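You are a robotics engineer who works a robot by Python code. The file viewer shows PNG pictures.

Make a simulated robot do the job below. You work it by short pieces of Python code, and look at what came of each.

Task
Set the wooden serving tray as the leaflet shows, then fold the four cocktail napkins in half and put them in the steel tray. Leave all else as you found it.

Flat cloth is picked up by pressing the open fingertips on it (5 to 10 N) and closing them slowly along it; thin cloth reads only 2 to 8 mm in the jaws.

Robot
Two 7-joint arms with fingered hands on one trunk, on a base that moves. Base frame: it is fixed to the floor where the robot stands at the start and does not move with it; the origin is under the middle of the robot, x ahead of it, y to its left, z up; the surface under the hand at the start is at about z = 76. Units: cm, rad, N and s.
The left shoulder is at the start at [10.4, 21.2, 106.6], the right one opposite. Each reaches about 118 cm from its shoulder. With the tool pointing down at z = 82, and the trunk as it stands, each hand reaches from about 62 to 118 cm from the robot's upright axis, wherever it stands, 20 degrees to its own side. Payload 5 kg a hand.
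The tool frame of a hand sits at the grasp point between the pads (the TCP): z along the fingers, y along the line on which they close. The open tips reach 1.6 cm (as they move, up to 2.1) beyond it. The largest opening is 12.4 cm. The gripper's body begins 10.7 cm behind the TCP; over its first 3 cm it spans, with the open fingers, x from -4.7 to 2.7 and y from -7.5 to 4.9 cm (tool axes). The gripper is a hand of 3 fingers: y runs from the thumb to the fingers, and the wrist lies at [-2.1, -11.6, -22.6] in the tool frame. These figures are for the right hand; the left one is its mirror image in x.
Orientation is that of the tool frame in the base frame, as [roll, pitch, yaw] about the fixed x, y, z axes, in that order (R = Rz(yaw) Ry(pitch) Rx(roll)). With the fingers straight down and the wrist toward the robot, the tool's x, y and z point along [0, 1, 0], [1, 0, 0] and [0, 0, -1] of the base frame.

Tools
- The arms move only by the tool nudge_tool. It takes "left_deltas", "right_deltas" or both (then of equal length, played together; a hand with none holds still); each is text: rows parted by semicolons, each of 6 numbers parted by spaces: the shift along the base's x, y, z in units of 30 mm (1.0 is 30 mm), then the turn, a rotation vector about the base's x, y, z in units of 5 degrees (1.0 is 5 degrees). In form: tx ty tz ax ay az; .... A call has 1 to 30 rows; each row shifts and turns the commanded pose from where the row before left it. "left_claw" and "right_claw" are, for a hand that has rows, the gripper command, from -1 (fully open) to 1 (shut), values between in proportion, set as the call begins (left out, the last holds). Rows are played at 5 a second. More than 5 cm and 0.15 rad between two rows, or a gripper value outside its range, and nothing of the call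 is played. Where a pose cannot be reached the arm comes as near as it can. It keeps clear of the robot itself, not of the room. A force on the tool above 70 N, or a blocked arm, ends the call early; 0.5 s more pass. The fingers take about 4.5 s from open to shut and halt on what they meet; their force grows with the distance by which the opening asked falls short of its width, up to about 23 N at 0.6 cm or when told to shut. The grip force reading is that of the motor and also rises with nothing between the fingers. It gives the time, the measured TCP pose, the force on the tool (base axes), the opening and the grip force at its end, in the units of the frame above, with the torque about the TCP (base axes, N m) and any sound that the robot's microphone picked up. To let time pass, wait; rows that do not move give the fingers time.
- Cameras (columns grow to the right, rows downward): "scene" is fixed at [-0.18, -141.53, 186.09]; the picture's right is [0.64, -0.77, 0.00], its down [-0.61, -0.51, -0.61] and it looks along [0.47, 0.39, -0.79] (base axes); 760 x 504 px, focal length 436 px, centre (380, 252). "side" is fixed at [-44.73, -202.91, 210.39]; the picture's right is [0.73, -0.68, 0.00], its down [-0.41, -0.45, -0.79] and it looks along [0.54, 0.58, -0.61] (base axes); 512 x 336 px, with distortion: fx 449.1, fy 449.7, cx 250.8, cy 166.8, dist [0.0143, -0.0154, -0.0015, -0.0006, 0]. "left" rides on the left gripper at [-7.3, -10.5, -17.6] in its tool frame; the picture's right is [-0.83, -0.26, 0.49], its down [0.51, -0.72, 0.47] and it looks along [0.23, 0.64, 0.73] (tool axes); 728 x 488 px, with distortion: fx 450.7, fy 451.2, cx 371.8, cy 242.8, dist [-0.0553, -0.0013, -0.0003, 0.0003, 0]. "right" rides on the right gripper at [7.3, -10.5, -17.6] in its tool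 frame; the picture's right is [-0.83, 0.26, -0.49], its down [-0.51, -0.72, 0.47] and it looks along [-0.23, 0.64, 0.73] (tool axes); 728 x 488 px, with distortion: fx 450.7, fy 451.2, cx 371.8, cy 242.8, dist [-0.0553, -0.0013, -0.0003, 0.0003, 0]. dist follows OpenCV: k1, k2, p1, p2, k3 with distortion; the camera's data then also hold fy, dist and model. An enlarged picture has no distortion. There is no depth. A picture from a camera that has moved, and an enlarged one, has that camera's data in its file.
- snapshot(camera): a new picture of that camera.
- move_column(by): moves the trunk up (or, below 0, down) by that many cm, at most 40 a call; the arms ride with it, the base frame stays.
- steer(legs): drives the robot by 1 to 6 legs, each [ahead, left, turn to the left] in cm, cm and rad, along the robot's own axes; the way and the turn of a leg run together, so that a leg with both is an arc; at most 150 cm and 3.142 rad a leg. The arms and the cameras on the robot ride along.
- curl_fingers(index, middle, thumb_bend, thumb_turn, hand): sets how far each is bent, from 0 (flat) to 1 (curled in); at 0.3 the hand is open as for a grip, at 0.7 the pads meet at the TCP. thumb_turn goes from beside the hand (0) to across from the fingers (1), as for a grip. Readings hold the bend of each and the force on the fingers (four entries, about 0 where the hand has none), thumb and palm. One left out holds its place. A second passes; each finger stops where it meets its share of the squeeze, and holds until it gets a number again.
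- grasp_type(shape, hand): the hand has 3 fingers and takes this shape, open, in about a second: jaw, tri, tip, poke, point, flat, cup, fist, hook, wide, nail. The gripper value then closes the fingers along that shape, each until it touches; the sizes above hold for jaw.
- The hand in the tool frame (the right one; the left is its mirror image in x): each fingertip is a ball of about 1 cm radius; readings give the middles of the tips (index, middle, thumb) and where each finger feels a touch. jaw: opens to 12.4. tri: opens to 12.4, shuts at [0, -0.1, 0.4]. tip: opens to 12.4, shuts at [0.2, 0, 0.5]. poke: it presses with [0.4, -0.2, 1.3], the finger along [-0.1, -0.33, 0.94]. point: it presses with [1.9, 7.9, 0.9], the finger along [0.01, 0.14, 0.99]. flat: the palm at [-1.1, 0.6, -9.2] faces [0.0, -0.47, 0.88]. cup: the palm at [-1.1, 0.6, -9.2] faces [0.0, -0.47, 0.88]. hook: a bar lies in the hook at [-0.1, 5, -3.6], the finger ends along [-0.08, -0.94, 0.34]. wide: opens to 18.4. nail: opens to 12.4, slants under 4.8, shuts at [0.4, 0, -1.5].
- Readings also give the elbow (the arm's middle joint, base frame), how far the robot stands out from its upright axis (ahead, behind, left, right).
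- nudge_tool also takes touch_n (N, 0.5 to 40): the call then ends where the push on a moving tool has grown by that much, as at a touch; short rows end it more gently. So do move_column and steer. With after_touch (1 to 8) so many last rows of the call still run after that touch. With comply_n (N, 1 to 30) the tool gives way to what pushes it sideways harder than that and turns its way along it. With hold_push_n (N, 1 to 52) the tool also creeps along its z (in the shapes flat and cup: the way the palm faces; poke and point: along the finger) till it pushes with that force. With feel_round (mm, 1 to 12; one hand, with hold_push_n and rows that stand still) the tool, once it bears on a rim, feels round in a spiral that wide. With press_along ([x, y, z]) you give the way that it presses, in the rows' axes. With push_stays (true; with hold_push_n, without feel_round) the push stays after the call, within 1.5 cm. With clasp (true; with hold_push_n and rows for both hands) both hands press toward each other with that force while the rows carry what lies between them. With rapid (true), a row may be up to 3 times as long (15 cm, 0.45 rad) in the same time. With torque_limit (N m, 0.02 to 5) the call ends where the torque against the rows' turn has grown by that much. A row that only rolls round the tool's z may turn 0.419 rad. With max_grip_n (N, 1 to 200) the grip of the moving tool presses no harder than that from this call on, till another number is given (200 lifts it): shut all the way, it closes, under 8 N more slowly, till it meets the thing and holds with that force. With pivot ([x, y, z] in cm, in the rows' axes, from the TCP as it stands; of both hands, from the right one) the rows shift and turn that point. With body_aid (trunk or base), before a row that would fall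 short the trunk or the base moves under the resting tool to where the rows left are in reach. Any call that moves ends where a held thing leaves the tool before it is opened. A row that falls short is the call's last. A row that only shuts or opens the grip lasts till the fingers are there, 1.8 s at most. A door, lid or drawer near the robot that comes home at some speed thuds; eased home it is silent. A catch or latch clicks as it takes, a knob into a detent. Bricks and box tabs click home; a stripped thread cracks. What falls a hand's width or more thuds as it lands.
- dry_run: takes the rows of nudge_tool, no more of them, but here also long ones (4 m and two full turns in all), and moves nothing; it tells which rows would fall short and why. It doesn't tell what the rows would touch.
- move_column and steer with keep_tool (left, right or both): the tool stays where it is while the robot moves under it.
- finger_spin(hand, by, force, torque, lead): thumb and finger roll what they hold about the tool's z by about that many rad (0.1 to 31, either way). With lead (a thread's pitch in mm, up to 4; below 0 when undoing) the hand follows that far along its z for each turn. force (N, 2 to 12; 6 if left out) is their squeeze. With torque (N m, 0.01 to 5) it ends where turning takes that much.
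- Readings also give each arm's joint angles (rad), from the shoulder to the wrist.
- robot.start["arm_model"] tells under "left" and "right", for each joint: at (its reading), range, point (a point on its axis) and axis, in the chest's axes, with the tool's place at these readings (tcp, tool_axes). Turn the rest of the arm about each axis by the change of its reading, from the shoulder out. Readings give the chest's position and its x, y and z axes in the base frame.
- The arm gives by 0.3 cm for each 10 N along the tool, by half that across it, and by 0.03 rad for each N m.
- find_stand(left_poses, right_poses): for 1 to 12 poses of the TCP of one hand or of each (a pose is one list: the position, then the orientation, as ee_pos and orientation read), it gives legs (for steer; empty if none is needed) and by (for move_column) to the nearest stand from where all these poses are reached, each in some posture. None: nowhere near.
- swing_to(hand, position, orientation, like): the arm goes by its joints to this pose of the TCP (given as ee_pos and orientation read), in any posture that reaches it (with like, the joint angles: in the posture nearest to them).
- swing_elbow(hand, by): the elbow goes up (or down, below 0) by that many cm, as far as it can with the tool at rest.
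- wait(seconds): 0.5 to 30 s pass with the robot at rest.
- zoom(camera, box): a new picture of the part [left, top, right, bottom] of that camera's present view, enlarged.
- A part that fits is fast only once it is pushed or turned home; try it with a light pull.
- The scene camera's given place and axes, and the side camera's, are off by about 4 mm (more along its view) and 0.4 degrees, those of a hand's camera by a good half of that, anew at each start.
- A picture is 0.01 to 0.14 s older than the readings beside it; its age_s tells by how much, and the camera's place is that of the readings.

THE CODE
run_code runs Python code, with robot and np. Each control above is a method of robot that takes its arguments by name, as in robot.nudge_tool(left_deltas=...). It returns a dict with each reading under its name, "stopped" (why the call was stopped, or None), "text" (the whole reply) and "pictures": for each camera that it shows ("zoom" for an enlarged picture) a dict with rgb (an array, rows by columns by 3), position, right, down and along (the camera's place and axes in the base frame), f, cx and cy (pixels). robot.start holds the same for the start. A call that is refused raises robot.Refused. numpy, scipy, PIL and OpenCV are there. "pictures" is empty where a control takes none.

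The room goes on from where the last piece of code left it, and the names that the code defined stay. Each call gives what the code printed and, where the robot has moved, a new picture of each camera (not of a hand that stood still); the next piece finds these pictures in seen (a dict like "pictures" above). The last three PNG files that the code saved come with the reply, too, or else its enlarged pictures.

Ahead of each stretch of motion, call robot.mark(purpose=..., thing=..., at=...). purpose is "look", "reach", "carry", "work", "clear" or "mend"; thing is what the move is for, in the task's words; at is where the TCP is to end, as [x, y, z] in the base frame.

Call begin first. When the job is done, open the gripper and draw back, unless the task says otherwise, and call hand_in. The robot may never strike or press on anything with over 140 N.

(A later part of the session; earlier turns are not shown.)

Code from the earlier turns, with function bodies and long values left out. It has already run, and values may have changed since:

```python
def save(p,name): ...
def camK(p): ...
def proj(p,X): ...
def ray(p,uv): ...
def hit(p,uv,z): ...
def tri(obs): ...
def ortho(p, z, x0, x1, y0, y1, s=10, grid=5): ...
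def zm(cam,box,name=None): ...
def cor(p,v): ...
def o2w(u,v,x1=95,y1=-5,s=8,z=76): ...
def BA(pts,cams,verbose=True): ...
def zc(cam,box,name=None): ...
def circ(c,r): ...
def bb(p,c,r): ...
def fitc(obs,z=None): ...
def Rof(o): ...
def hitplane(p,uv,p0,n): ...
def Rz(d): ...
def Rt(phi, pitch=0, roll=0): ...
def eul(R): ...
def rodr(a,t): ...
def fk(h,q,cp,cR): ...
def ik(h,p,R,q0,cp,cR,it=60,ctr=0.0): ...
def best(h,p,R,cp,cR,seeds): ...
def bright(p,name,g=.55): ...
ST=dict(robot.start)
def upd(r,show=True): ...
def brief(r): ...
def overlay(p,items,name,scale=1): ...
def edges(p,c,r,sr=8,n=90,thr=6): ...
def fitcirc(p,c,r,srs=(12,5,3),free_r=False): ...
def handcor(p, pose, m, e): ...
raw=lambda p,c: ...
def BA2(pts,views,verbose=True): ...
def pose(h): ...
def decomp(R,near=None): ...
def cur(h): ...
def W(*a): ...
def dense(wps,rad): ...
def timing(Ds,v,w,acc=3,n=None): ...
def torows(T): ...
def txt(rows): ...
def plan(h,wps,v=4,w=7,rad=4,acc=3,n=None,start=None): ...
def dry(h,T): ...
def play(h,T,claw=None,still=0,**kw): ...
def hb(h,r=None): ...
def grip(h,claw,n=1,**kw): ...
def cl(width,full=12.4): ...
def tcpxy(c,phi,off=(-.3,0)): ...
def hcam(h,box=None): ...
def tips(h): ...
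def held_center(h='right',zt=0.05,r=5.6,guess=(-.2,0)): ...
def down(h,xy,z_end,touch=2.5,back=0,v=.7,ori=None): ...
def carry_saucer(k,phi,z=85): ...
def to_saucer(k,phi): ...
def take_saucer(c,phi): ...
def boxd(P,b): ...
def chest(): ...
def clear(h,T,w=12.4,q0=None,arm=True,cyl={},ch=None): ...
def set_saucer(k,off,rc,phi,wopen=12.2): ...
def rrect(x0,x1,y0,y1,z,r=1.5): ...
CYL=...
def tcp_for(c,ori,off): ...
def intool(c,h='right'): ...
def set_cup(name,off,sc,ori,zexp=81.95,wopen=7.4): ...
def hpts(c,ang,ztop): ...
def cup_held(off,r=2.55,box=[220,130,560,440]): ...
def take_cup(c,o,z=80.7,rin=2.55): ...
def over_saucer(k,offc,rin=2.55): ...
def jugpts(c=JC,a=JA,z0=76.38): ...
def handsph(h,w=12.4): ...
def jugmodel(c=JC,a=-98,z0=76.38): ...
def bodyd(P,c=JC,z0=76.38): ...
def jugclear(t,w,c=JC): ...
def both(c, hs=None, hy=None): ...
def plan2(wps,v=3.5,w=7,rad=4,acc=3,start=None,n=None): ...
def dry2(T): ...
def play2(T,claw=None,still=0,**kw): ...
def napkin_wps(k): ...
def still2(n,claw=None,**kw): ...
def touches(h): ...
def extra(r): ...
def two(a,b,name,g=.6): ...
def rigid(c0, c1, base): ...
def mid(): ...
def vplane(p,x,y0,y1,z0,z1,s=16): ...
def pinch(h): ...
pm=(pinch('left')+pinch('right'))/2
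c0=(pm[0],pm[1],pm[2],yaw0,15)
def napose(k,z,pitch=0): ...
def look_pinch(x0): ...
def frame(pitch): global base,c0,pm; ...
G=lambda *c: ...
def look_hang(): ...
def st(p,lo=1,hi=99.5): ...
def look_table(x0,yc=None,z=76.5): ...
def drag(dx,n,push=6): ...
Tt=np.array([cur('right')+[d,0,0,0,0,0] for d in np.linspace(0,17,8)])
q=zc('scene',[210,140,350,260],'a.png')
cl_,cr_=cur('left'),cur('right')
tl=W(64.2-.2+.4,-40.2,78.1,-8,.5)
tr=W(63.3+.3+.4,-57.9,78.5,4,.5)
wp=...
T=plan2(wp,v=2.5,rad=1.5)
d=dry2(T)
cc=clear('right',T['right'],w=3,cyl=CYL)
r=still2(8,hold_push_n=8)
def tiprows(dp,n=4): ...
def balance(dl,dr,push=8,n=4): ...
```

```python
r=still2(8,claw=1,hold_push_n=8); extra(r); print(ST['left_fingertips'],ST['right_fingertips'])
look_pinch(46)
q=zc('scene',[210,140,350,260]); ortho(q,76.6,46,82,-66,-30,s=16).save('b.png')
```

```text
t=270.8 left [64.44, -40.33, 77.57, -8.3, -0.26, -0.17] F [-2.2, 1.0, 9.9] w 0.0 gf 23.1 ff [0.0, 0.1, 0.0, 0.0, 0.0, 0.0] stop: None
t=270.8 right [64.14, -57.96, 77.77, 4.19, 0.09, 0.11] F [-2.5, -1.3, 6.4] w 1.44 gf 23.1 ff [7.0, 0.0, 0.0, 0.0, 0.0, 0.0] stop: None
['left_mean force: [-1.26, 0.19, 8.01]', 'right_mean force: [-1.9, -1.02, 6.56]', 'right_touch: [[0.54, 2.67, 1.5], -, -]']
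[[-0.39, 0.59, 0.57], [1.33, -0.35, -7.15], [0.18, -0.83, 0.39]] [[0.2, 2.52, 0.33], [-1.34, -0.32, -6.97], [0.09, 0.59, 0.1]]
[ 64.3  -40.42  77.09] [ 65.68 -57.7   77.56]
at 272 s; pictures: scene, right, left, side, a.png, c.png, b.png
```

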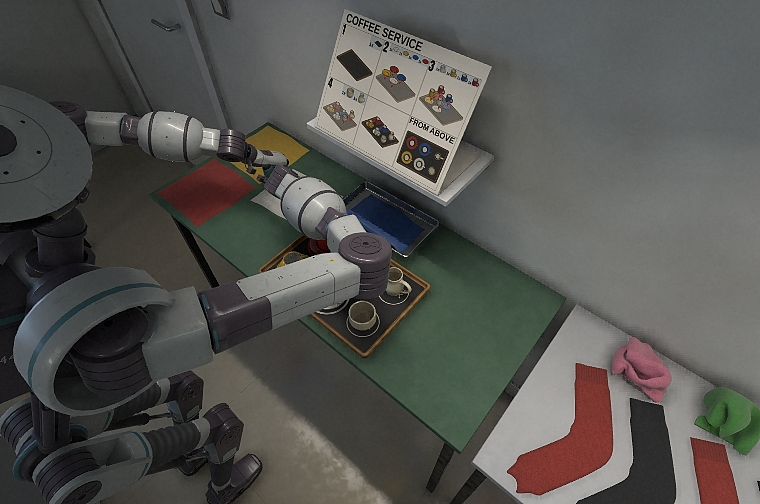

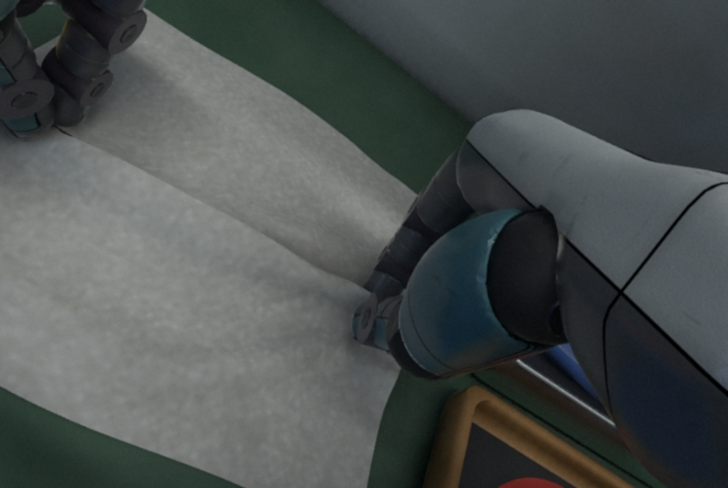

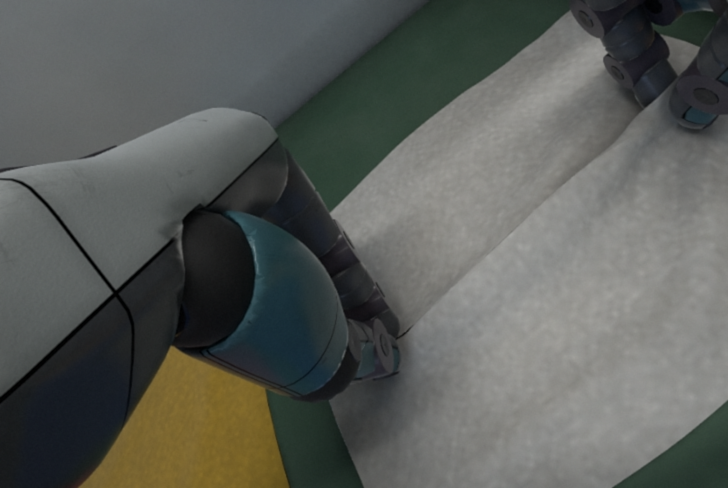

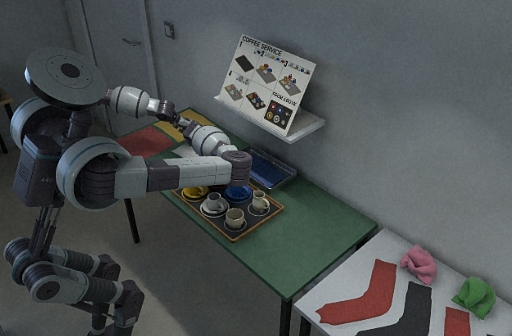

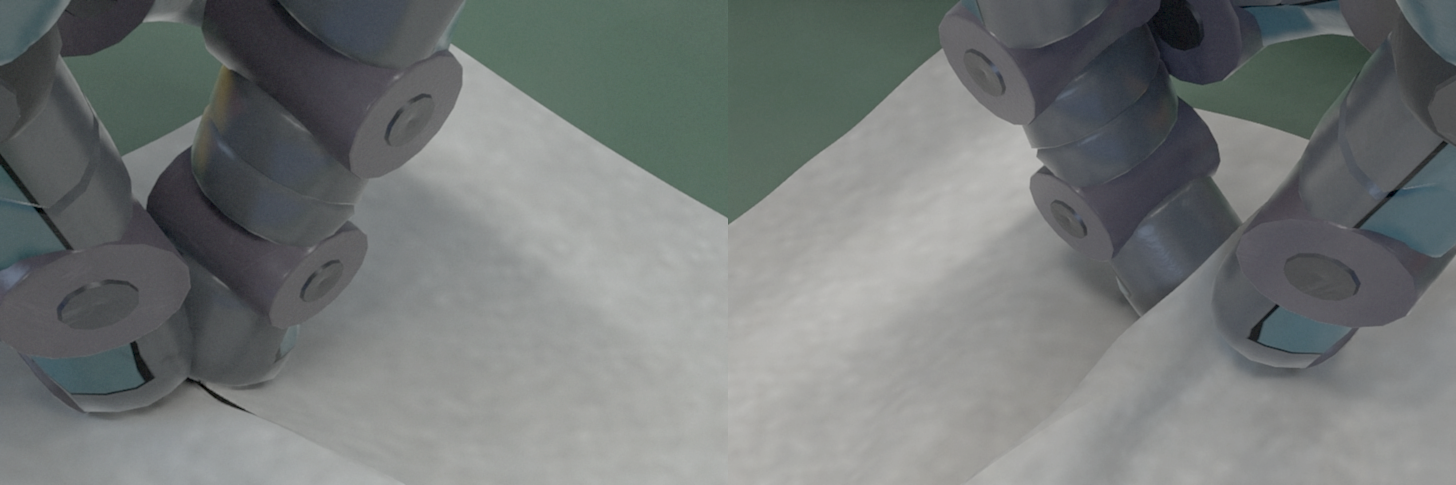

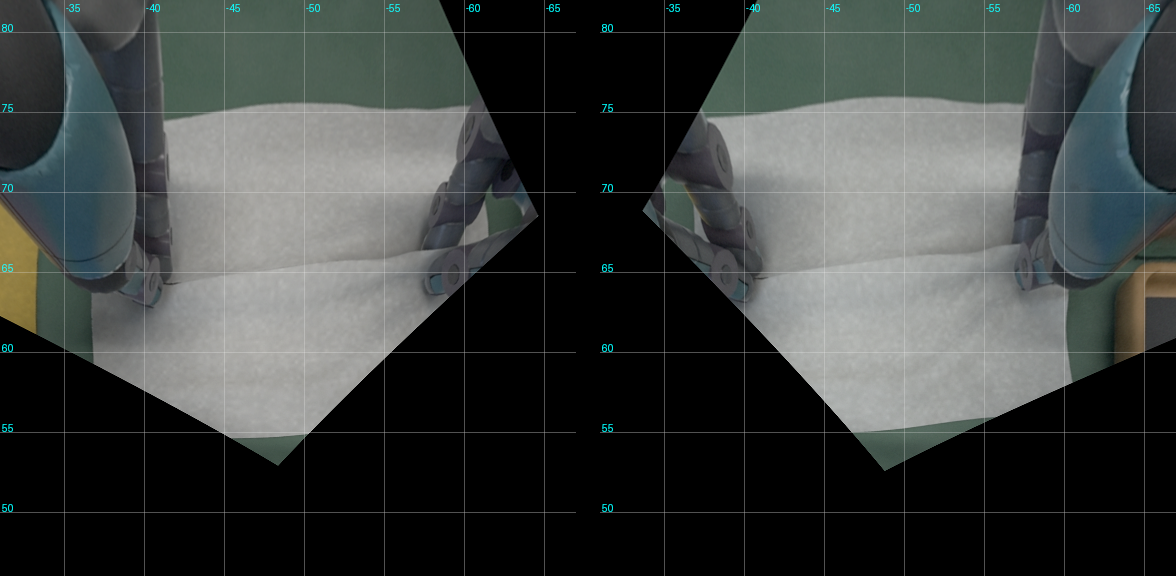

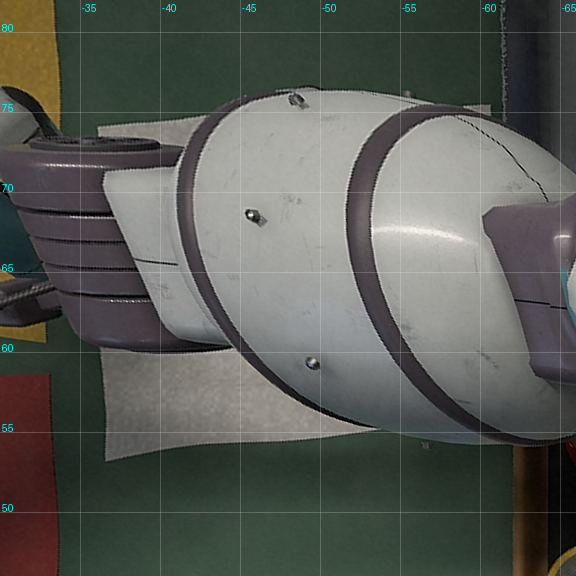

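```python
up={h:cur(h)+[0,0,3,0,0,0] for h in('left','right')}
T=plan2([up],v=.9,acc=2); r=play2(T); extra(r); print(ST['left_fingertips'],ST['right_fingertips'])
look_pinch(46)
```

```text
t=273.7 left [64.45, -40.22, 80.03, -8.3, -0.49, -0.11] F [0.0, 0.2, 0.0] w 0.0 gf 22.4 ff [0.0, 0.1, 0.1, 0.0, 0.0, 0.0] stop: None
t=273.7 right [64.19, -57.96, 80.27, 4.19, -0.32, 0.0] F [0.3, 0.3, -0.2] w 1.4 gf 23.2 ff [0.0, 0.0, 0.0, 0.1, 0.1, 0.1] stop: None
[]
[[-0.39, 0.59, 0.57], [1.33, -0.35, -7.15], [0.23, -0.73, 0.39]] [[0.09, 2.46, 0.39], [-1.2, -0.15, -7.1], [0.05, 0.75, -0.02]]
[ 64.36 -40.29  79.55] [ 65.78 -57.77  80.08]
at 274 s; pictures: scene, right, left, side, a.png, c.png
```

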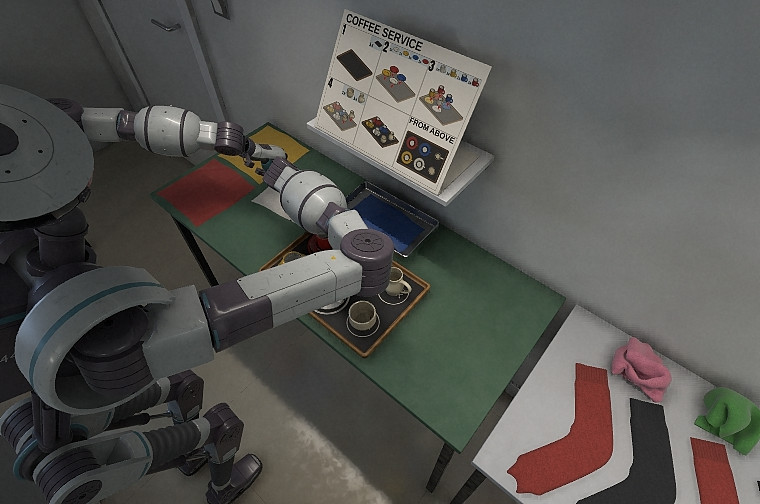

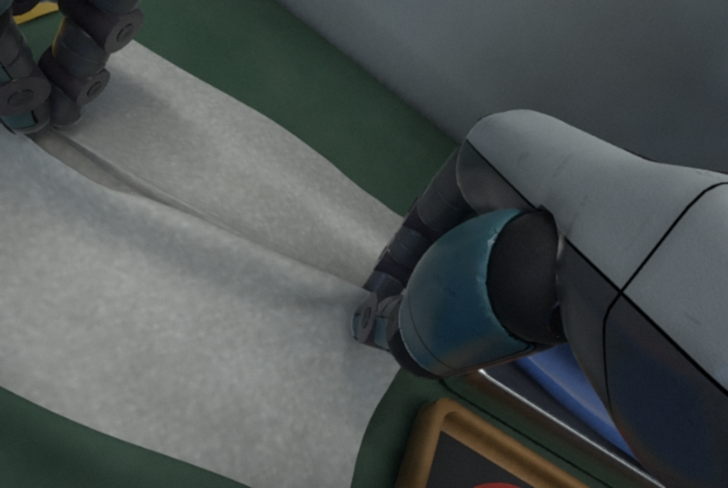

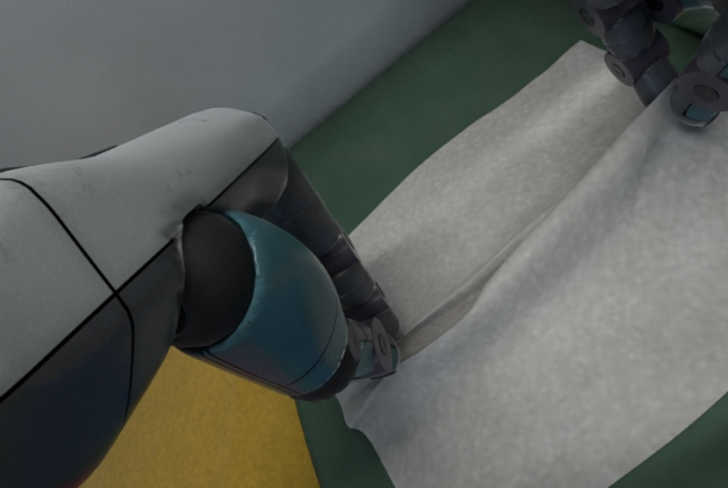

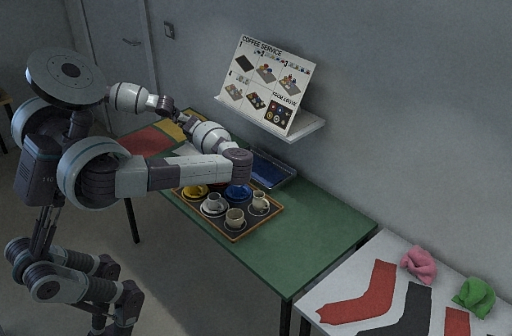

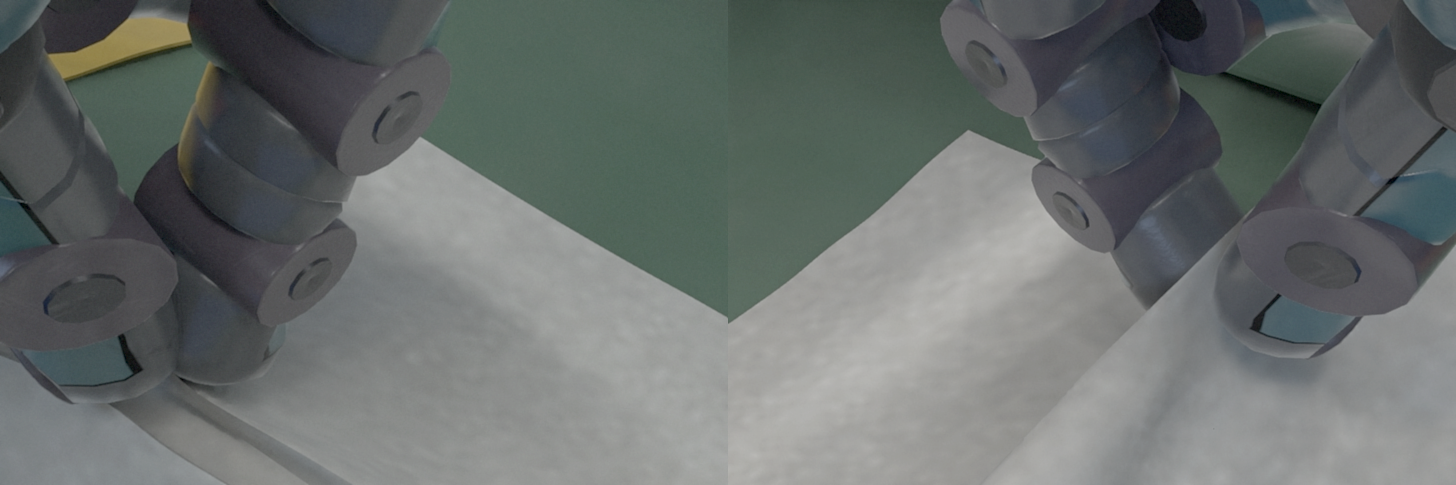

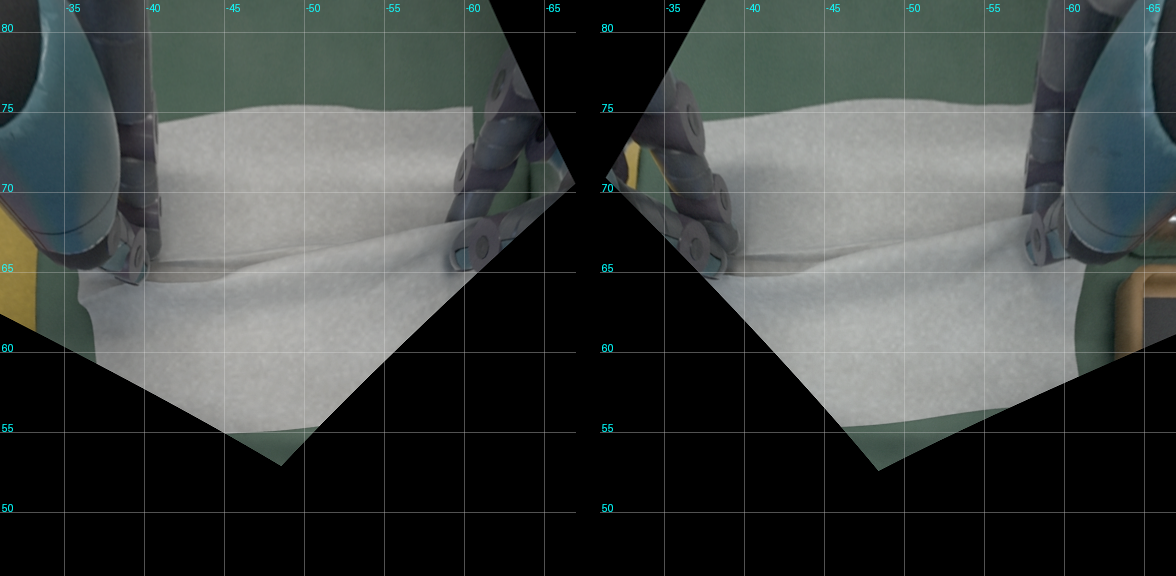

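```python
print(frame(-.4))
T=plan2([G(pm[0],pm[1],86,c0[3],14),G(pm[0]+1.5,pm[1],92.3,2,30)],v=1.6,w=4.5,rad=2)
cc=clear('right',T['right'],w=0,cyl=CYL); print(len(T['left']),cc); d=dry2(T); print(d[:60]); assert d.startswith('every') and cc.get('shelf',(9,))[0]>2.5
r=play2(T); extra(r); print(ST['left_fingertips'],ST['right_fingertips'],ST['right_elbow'])
look_hang()
two(st(hcam('left',[340,100,728,488])),st(hcam('right',[0,100,400,488])),'b.png',.9)
q=zc('scene',[235,120,385,235],'c.png')
```

```text
(np.float64(65.07474857787889), np.float64(-49.03114714058814), np.float64(79.81340344397488), np.float64(4.641892510565511), -0.4)
11 {'shelf': (5.6, 10, 11), 'br1': (5.7, 10, 11), 'jmargin': 0.49, 'ikerr': 0.0}
every row is in reach
left fingertips at the last pose, as n
t=280.7 left [66.29, -40.2, 92.5, -12.88, 28.89, 7.2] F [0.0, 0.4, -0.3] w 0.0 gf 3.5 ff [0.0, 0.1, 0.0, 0.0, 0.1, 0.0] stop: None
t=280.7 right [65.24, -57.91, 91.84, 1.59, 30.17, -0.07] F [2.0, 1.5, -0.3] w 1.4 gf 22.8 ff [0.0, 0.0, 0.0, 0.0, 0.0, 0.0] stop: None
[]
[[-0.49, 0.76, 0.42], [1.36, -0.44, -6.48], [0.09, -0.81, 0.32]] [[0.09, 2.46, 0.39], [-1.2, -0.15, -7.1], [0.05, 0.75, -0.02]] [41.11, -104.2, 112.9]
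at 281 s; pictures: scene, right, left, side, a.png, b.png, c.png
```

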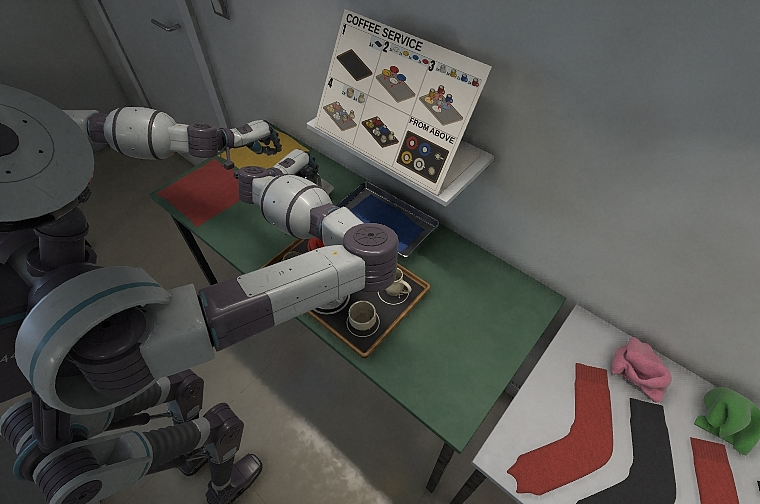

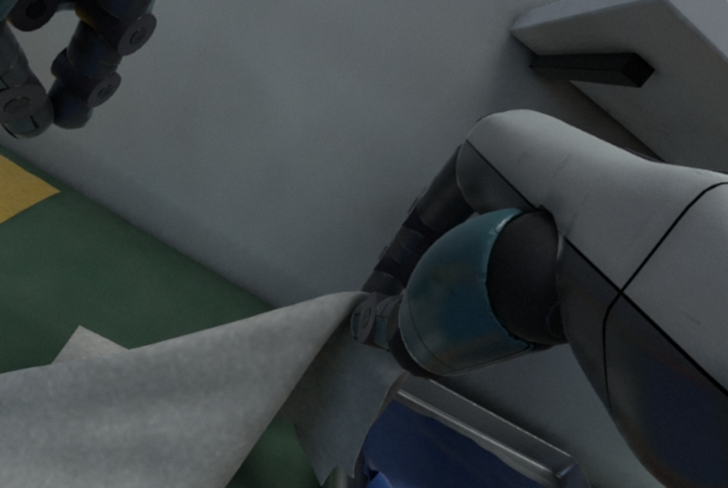

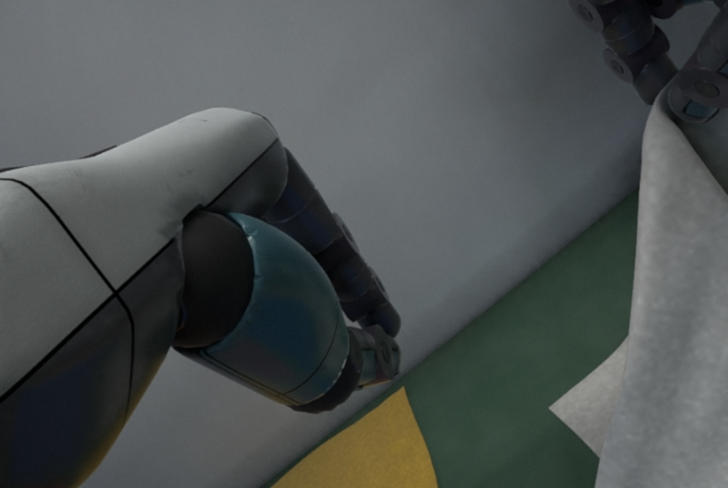

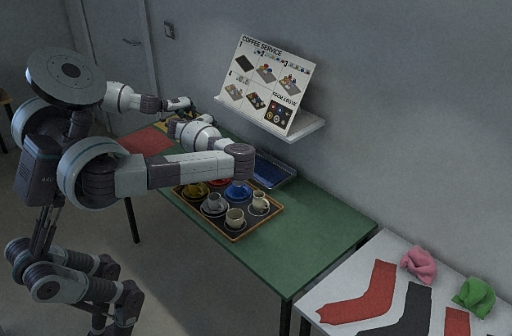

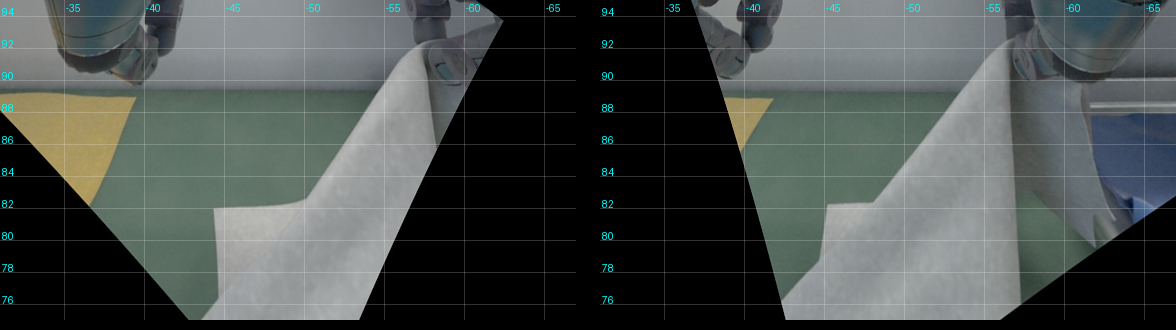

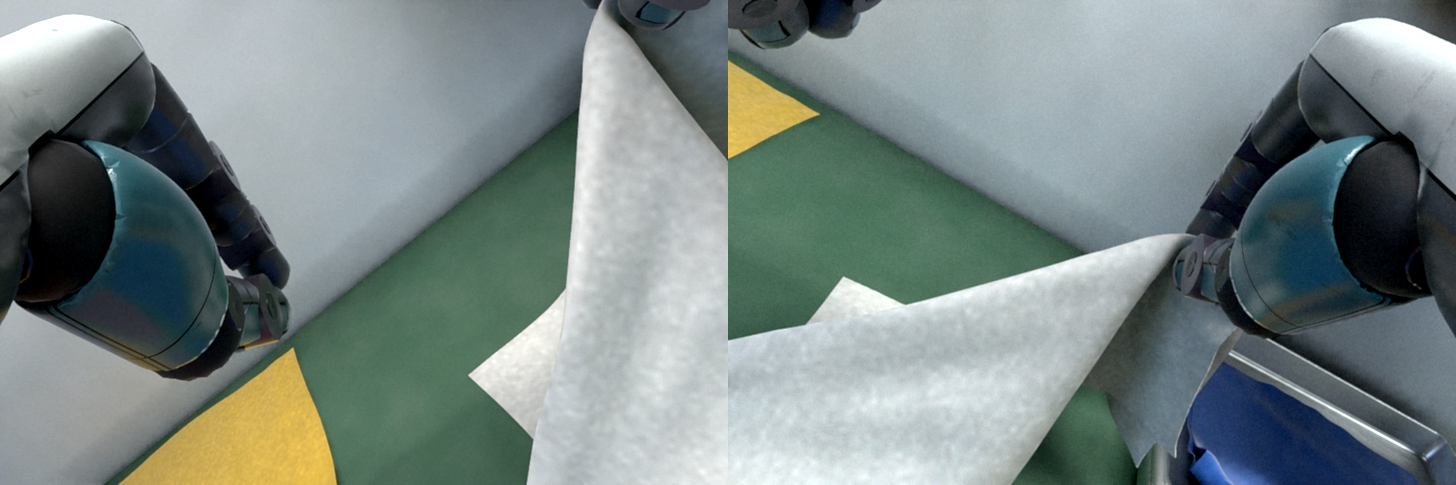

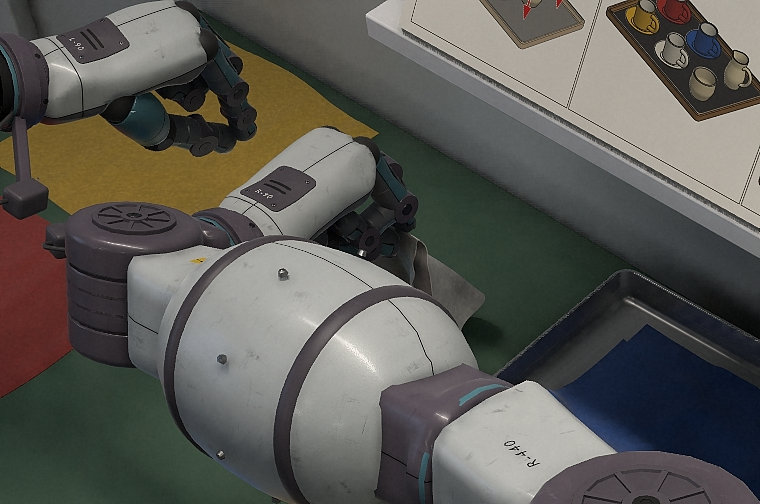

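```python
robot.mark(purpose='mend',thing='white napkin',at=[64.2,-58.5,80])
T=plan2([{'left':W(64.5,-38,88,-9,12),'right':W(64.3,-59,86,3,14)},{'left':W(64,-38,84,-8,0),'right':W(64.2,-58.5,80,4,1)}],v=1.5,w=4.5,rad=2)
d=dry2(T); print(d[:60]); assert d.startswith('every')
rows={h:txt(torows(T[h])) for h in T}
r=upd(robot.nudge_tool(left_deltas=rows['left'],right_deltas=rows['right'],left_claw=cl(8)),False); hb('left'); hb('right',r)
look_table(46)
q=zc('scene',[210,140,350,260],'a.png')
```

```text
every row is in reach
left fingertips at the last pose, as n
t=283.5 left [64.04, -37.98, 84.0, -8.01, 0.21, 0.29] F [0.0, 0.3, 0.0] w 7.88 gf 0.0 ff [0.0, 0.0, 0.1, 0.1, 0.0, 0.0] stop: None
t=283.5 right [64.22, -58.53, 79.97, 3.73, 1.01, 0.4] F [0.3, -0.1, -0.3] w 1.4 gf 22.8 ff [0.0, 0.1, 0.0, 0.0, 0.0, 0.1] stop: None
at 284 s; pictures: scene, right, left, side, c.png, a.png
```

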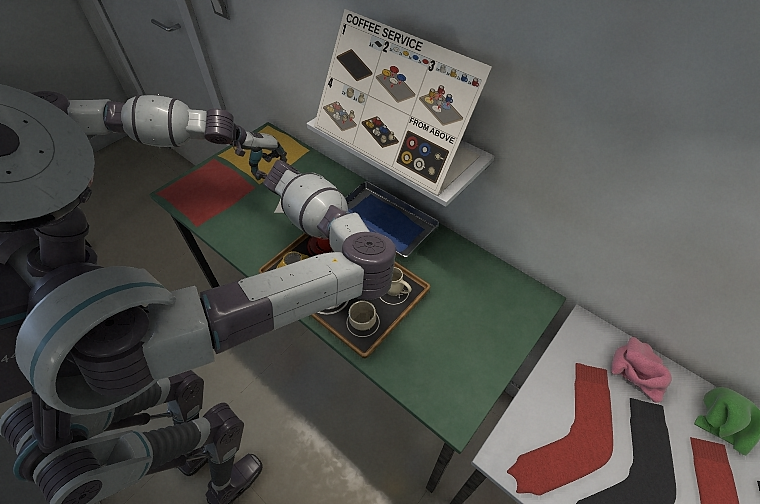

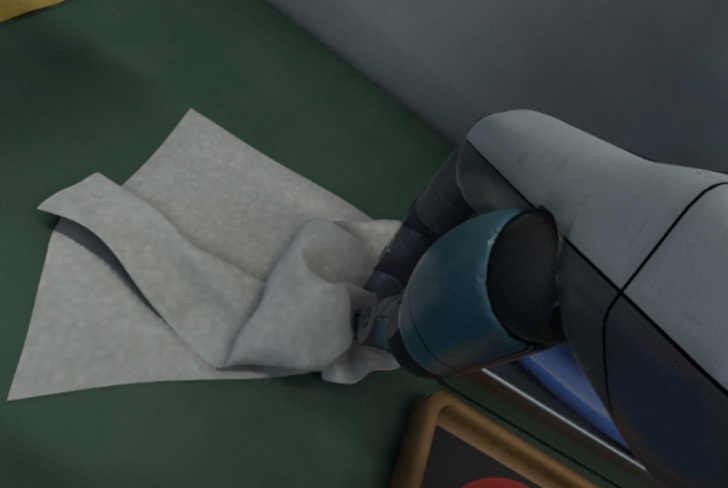

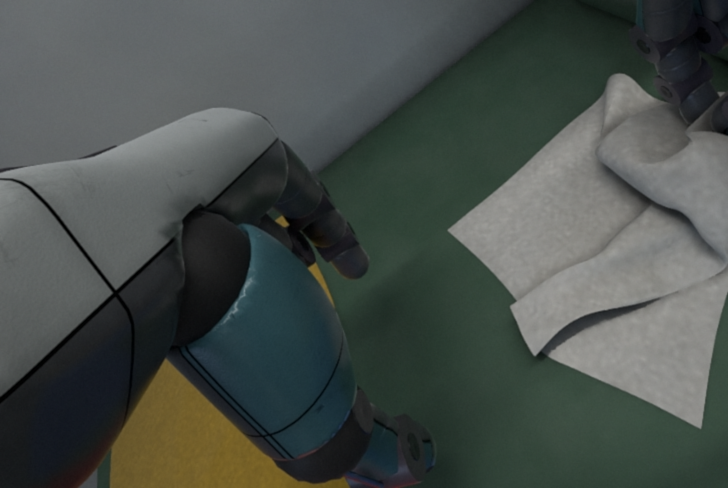

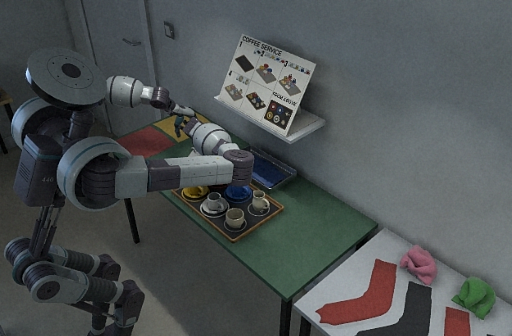

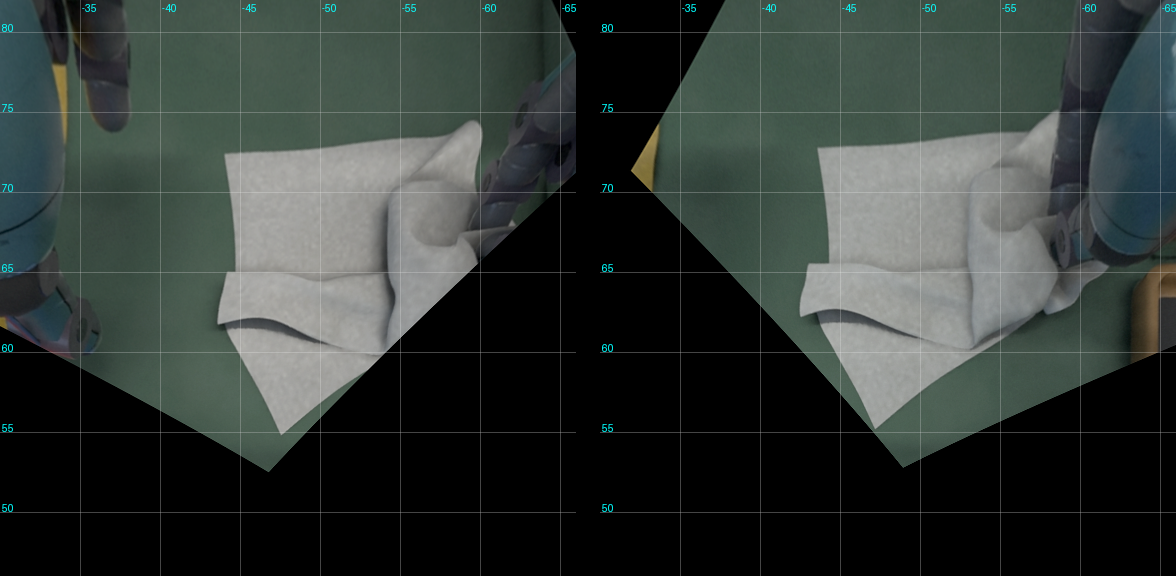

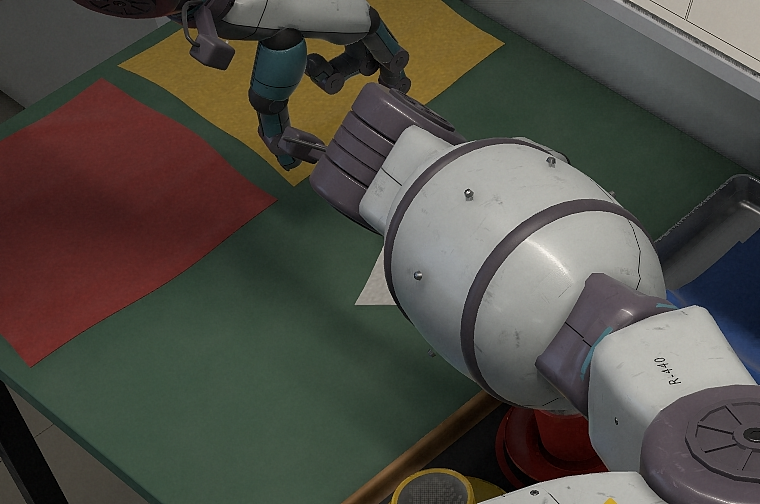

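```python
cr_=cur('right'); pr_=pinch('right')
def about_pinch(h,phi,z=None):
    c=cur(h); p=pinch(h); Q=Rz(phi-c[3]); o=c.copy(); o[:3]=p+Q@(c[:3]-p); o[3]=phi
    if z is not None: o[2]=z
    return o
r1=about_pinch('right',30,81.5)
wp=[{'left':W(63.3,-45.5,81.5,-9,-.3),'right':r1},{'left':W(63.2,-47.2,78.1,-9,-.3),'right':r1}]
T=plan2(wp,v=1.6,w=5,rad=1.5); d=dry2(T); print(len(T['left']),d[:300]); print(clear('right',T['right'],w=1,cyl=CYL)); assert d.startswith('every')
rows={h:txt(torows(T[h])) for h in T}
r=upd(robot.nudge_tool(left_deltas=rows['left'],right_deltas=rows['right'],left_claw=cl(4.2)),False); hb('left'); hb('right',r)
r=upd(robot.nudge_tool(left_deltas=txt(np.zeros((7,6))),hold_push_n=8),False); hb('left',r); extra(r); print(ST['left_wrist_torque'],tips('left').round(2))
look_table(46)
```

```text
13 every row is in reach
left fingertips at the last pose, as now bent (base frame): [[68.1, -48.0, 77.6], [63.0, -45.9, 83.8], [58.1, -46.4, 77.8]]
right fingertips at the last pose, as now bent (base frame): [[66.6, -57.9, 81.2], [64.9, -60.5, 88.5], [65.0, -58.8, 81.5]]
{'shelf': (4.5, 10, 16), 'jmargin': 0.71, 'ikerr': 0.0}
t=286.2 left [63.22, -47.22, 78.08, -8.87, -0.21, -0.11] F [0.1, 0.3, 0.1] w 4.28 gf 0.1 ff [0.0, 0.1, 0.1, 0.0, 0.0, 0.1] stop: None
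t=286.2 right [64.51, -59.19, 81.59, 29.92, 0.89, -0.11] F [0.5, 0.3, -0.6] w 1.4 gf 23.3 ff [0.1, 0.0, 0.0, 0.1, 0.0, 0.0] stop: None
t=288.1 left [63.22, -47.23, 77.61, -8.98, -0.03, -0.23] F [-0.5, 1.4, 9.4] w 3.8 gf 0.1 ff [4.5, 0.0, 0.0, 0.0, 1.4, 0.0] stop: None
['left_mean force: [-0.2, 0.81, 5.94]', 'left_touch: [[-0.45, 3.33, 1.73], -, [-0.6, -3.63, 1.66]]', 'right_mean force: [0.4, 0.3, -0.45]']
[-0.01, 0.05, 0.0] [[ 66.16 -47.74  77.06]
 [ 62.87 -45.88  83.28]
 [ 60.15 -46.67  77.21]]
at 288 s; pictures: scene, right, left, side, c.png
```

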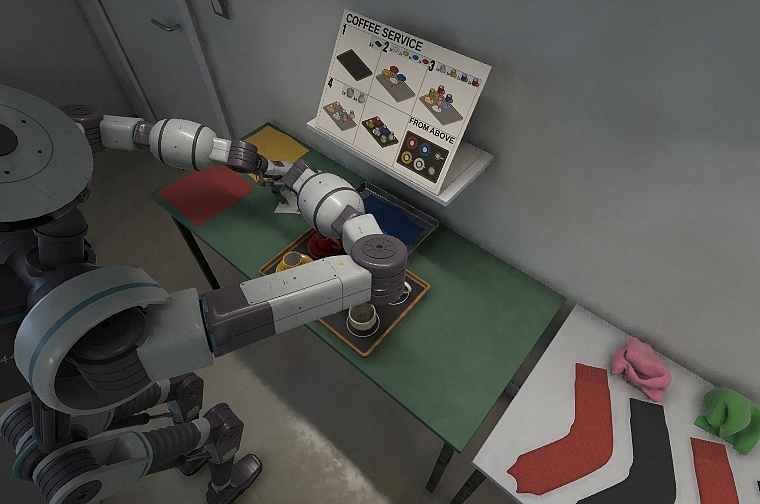

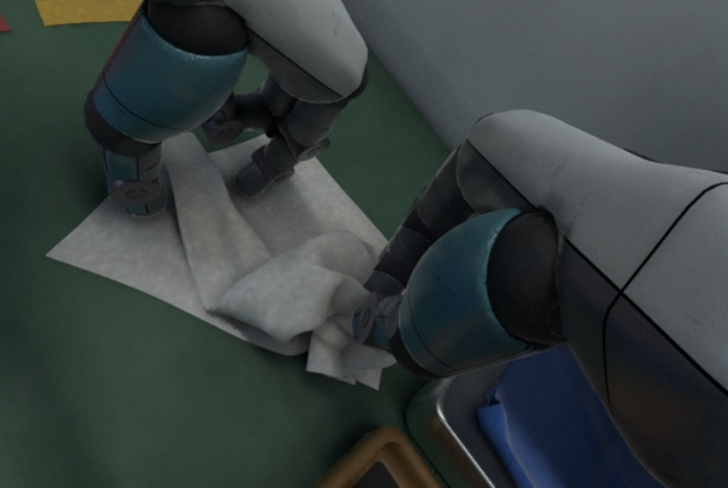

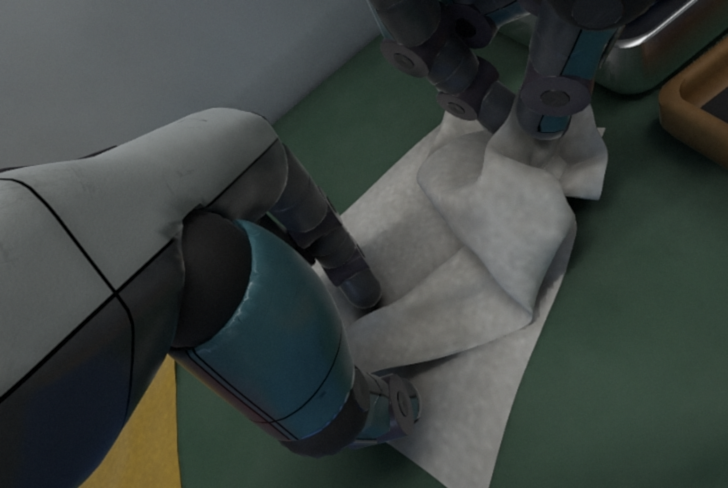

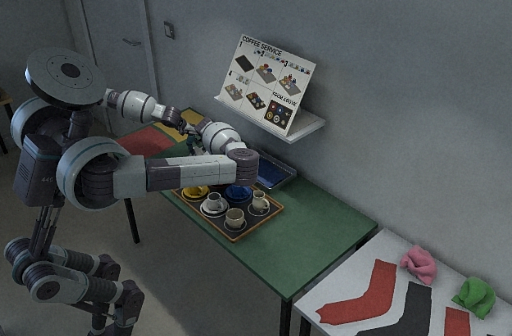

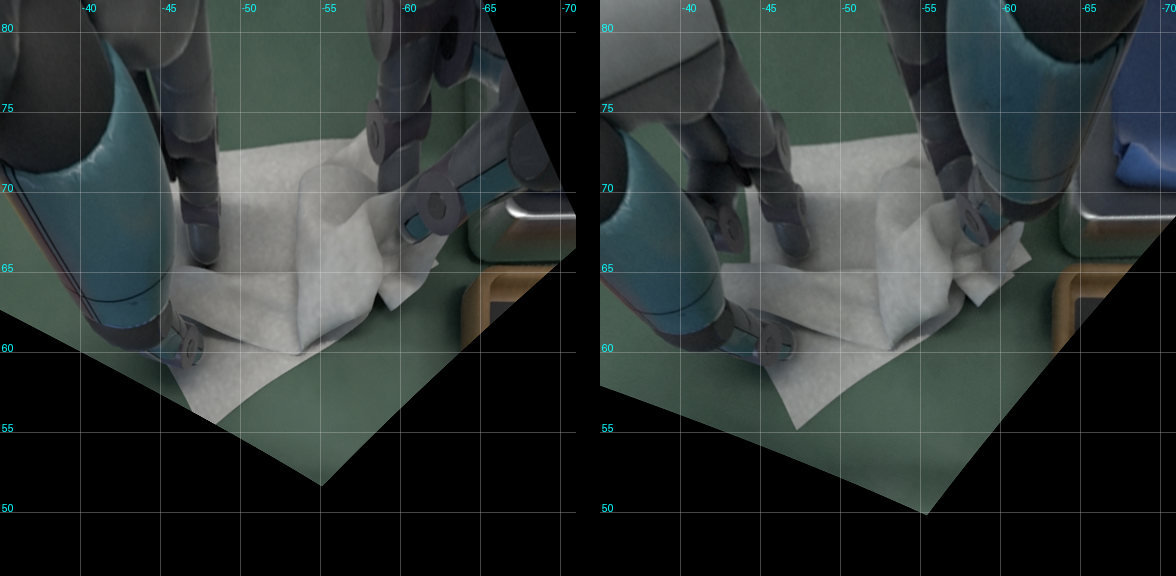

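```python
n=14; k=np.arange(n); prof=np.minimum(1,np.minimum(k+1,n-k)/3); prof/=prof.sum()
rows=np.zeros((n,6)); rows[:,1]=prof*7.5/3; rows[:,0]=prof*1.0/3; rows[:,5]=prof*3/5
r=upd(robot.nudge_tool(left_deltas=txt(rows),left_claw=cl(11.4),hold_push_n=8),False); hb('left',r); hb('right'); extra(r); print(ST['left_wrist_torque'],tips('left').round(2))
look_table(46)
q=zc('scene',[210,140,350,260],'a.png')
```

```text
t=291.5 left [64.21, -40.1, 77.42, -6.52, 0.61, -0.4] F [-0.8, -3.7, 7.6] w 11.08 gf 0.1 ff [2.1, 0.1, 0.0, 0.0, 0.2, 0.0] stop: None
t=291.5 right [64.39, -59.23, 81.6, 29.92, 0.89, -0.11] F [0.3, -0.1, -0.6] w 1.4 gf 23.4 ff [0.0, 0.0, 0.0, 0.0, 0.2, 0.0] stop: None
['left_touch: [[-0.38, 6.11, 1.59], -, -]']
[-0.16, -0.32, -0.27] [[ 69.63 -40.77  76.8 ]
 [ 63.74 -38.74  83.07]
 [ 57.46 -39.38  77.05]]
at 292 s; pictures: scene, left, side, c.png, a.png
```

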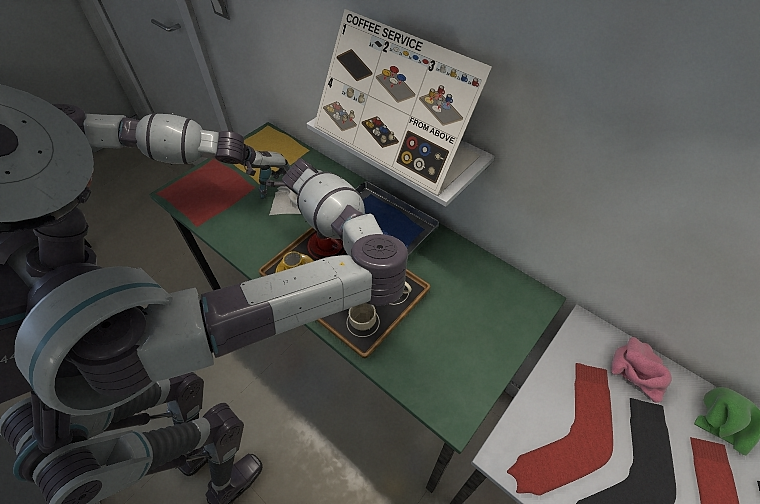

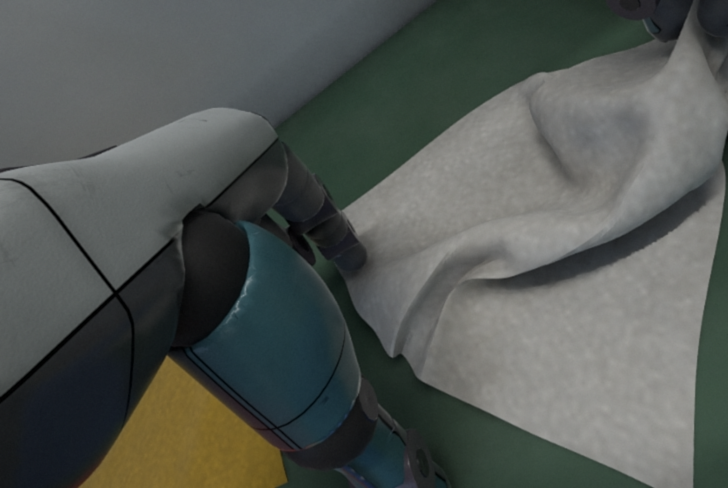

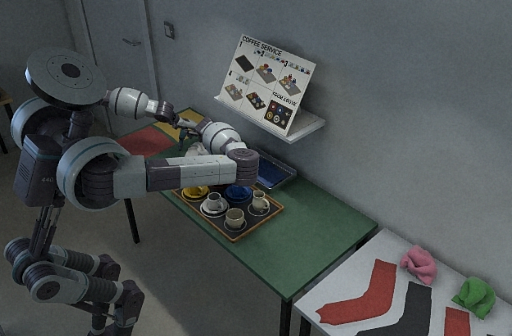

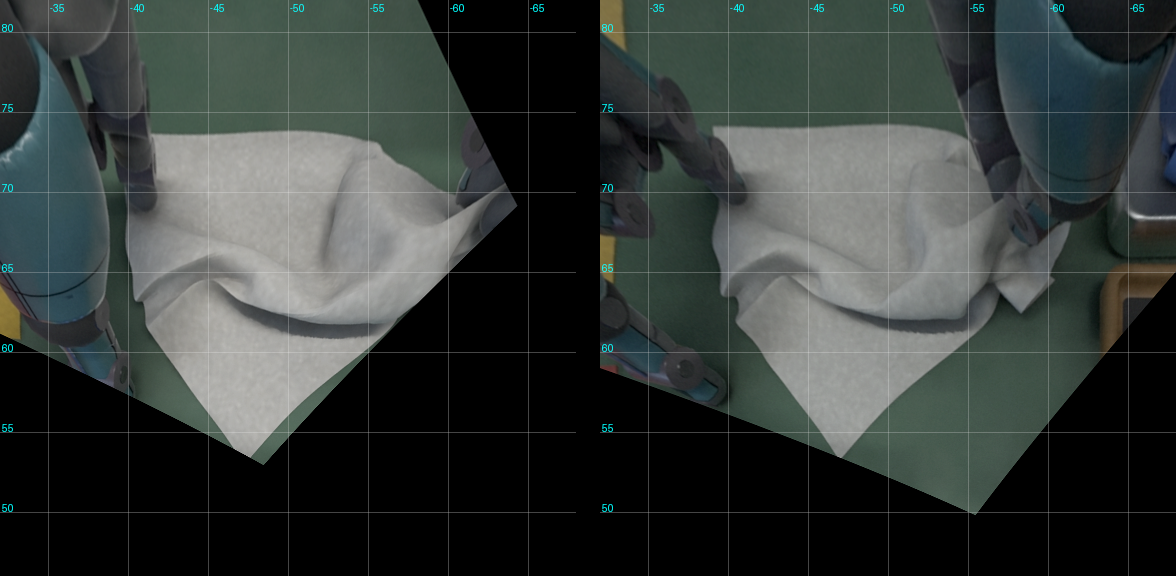

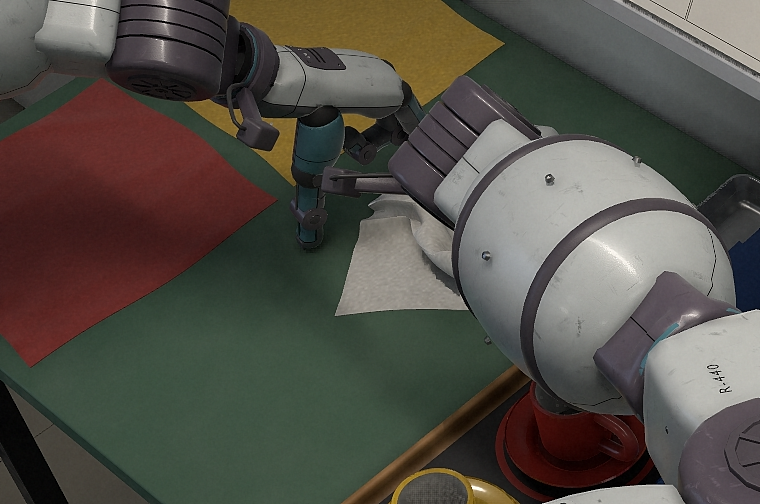

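```python
c=cur('left')
T=plan('left',[c+[0,0,3.2,0,5,0],W(60.9,-47.3,81.5,-9,12),W(60.9,-47.3,79.1,-9,12)],v=2,w=5,rad=1.5); d=dry('left',T); print(d[:200]); assert d.startswith('every')
r=play('left',T,claw=cl(8.0))
r=upd(robot.nudge_tool(left_deltas=txt(np.zeros((5,6))),hold_push_n=7),False); hb('left',r); extra(r); print(tips('left').round(2))
n=9; k=np.arange(n); prof=np.minimum(1,np.minimum(k+1,n-k)/2); prof/=prof.sum()
rows=np.zeros((n,6)); rows[:,0]=prof*-4.8/3; rows[:,1]=prof*5.6/3
r=upd(robot.nudge_tool(left_deltas=txt(rows),hold_push_n=7),False); hb('left',r); hb('right'); extra(r); print(tips('left').round(2))
look_table(44)
q=zc('scene',[210,140,350,260],'a.png')
```

```text
every row is in reach
left fingertips at the last pose, as now bent (base frame): [[66.4, -47.8, 79.0], [59.5, -45.5, 84.0], [54.3, -46.0, 76.9]]
t=294.2 left [60.85, -46.97, 78.55, -8.22, 11.09, 0.18] F [-0.2, 0.3, 0.5] w 7.88 gf 0.1 ff [0.0, 0.0, 0.1, 0.0, 0.1, 0.0] stop: None
t=295.7 left [60.88, -47.0, 78.55, -8.21, 10.58, 0.17] F [-0.2, -0.1, 8.5] w 8.28 gf 0.0 ff [0.0, 0.0, 0.1, 0.0, 6.9, 0.0] stop: None
['left_mean force: [-0.15, 0.33, 6.04]', 'left_touch: [-, -, [-0.45, -5.74, 1.59]]', 'right_mean force: [0.45, -0.05, -0.42]']
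[[ 65.84 -47.7   78.98]
 [ 59.52 -45.58  83.93]
 [ 56.11 -46.27  77.18]]
t=298.1 left [56.33, -41.63, 78.53, -7.82, 10.69, -0.12] F [4.5, -4.5, 11.3] w 8.28 gf 0.0 ff [0.0, 0.1, 0.0, 0.0, 9.6, 0.0] stop: None
t=298.1 right [64.43, -59.25, 81.54, 29.92, 0.89, -0.11] F [0.3, 0.0, -0.3] w 1.4 gf 23.3 ff [0.0, 0.0, 0.0, 0.0, 0.0, 0.0] stop: None
['left_touch: [-, -, [-0.52, -5.71, 1.49]]']
[[ 61.29 -42.3   78.97]
 [ 54.95 -40.19  83.9 ]
 [ 51.47 -40.96  77.34]]
at 298 s; pictures: scene, left, side, c.png, a.png
```

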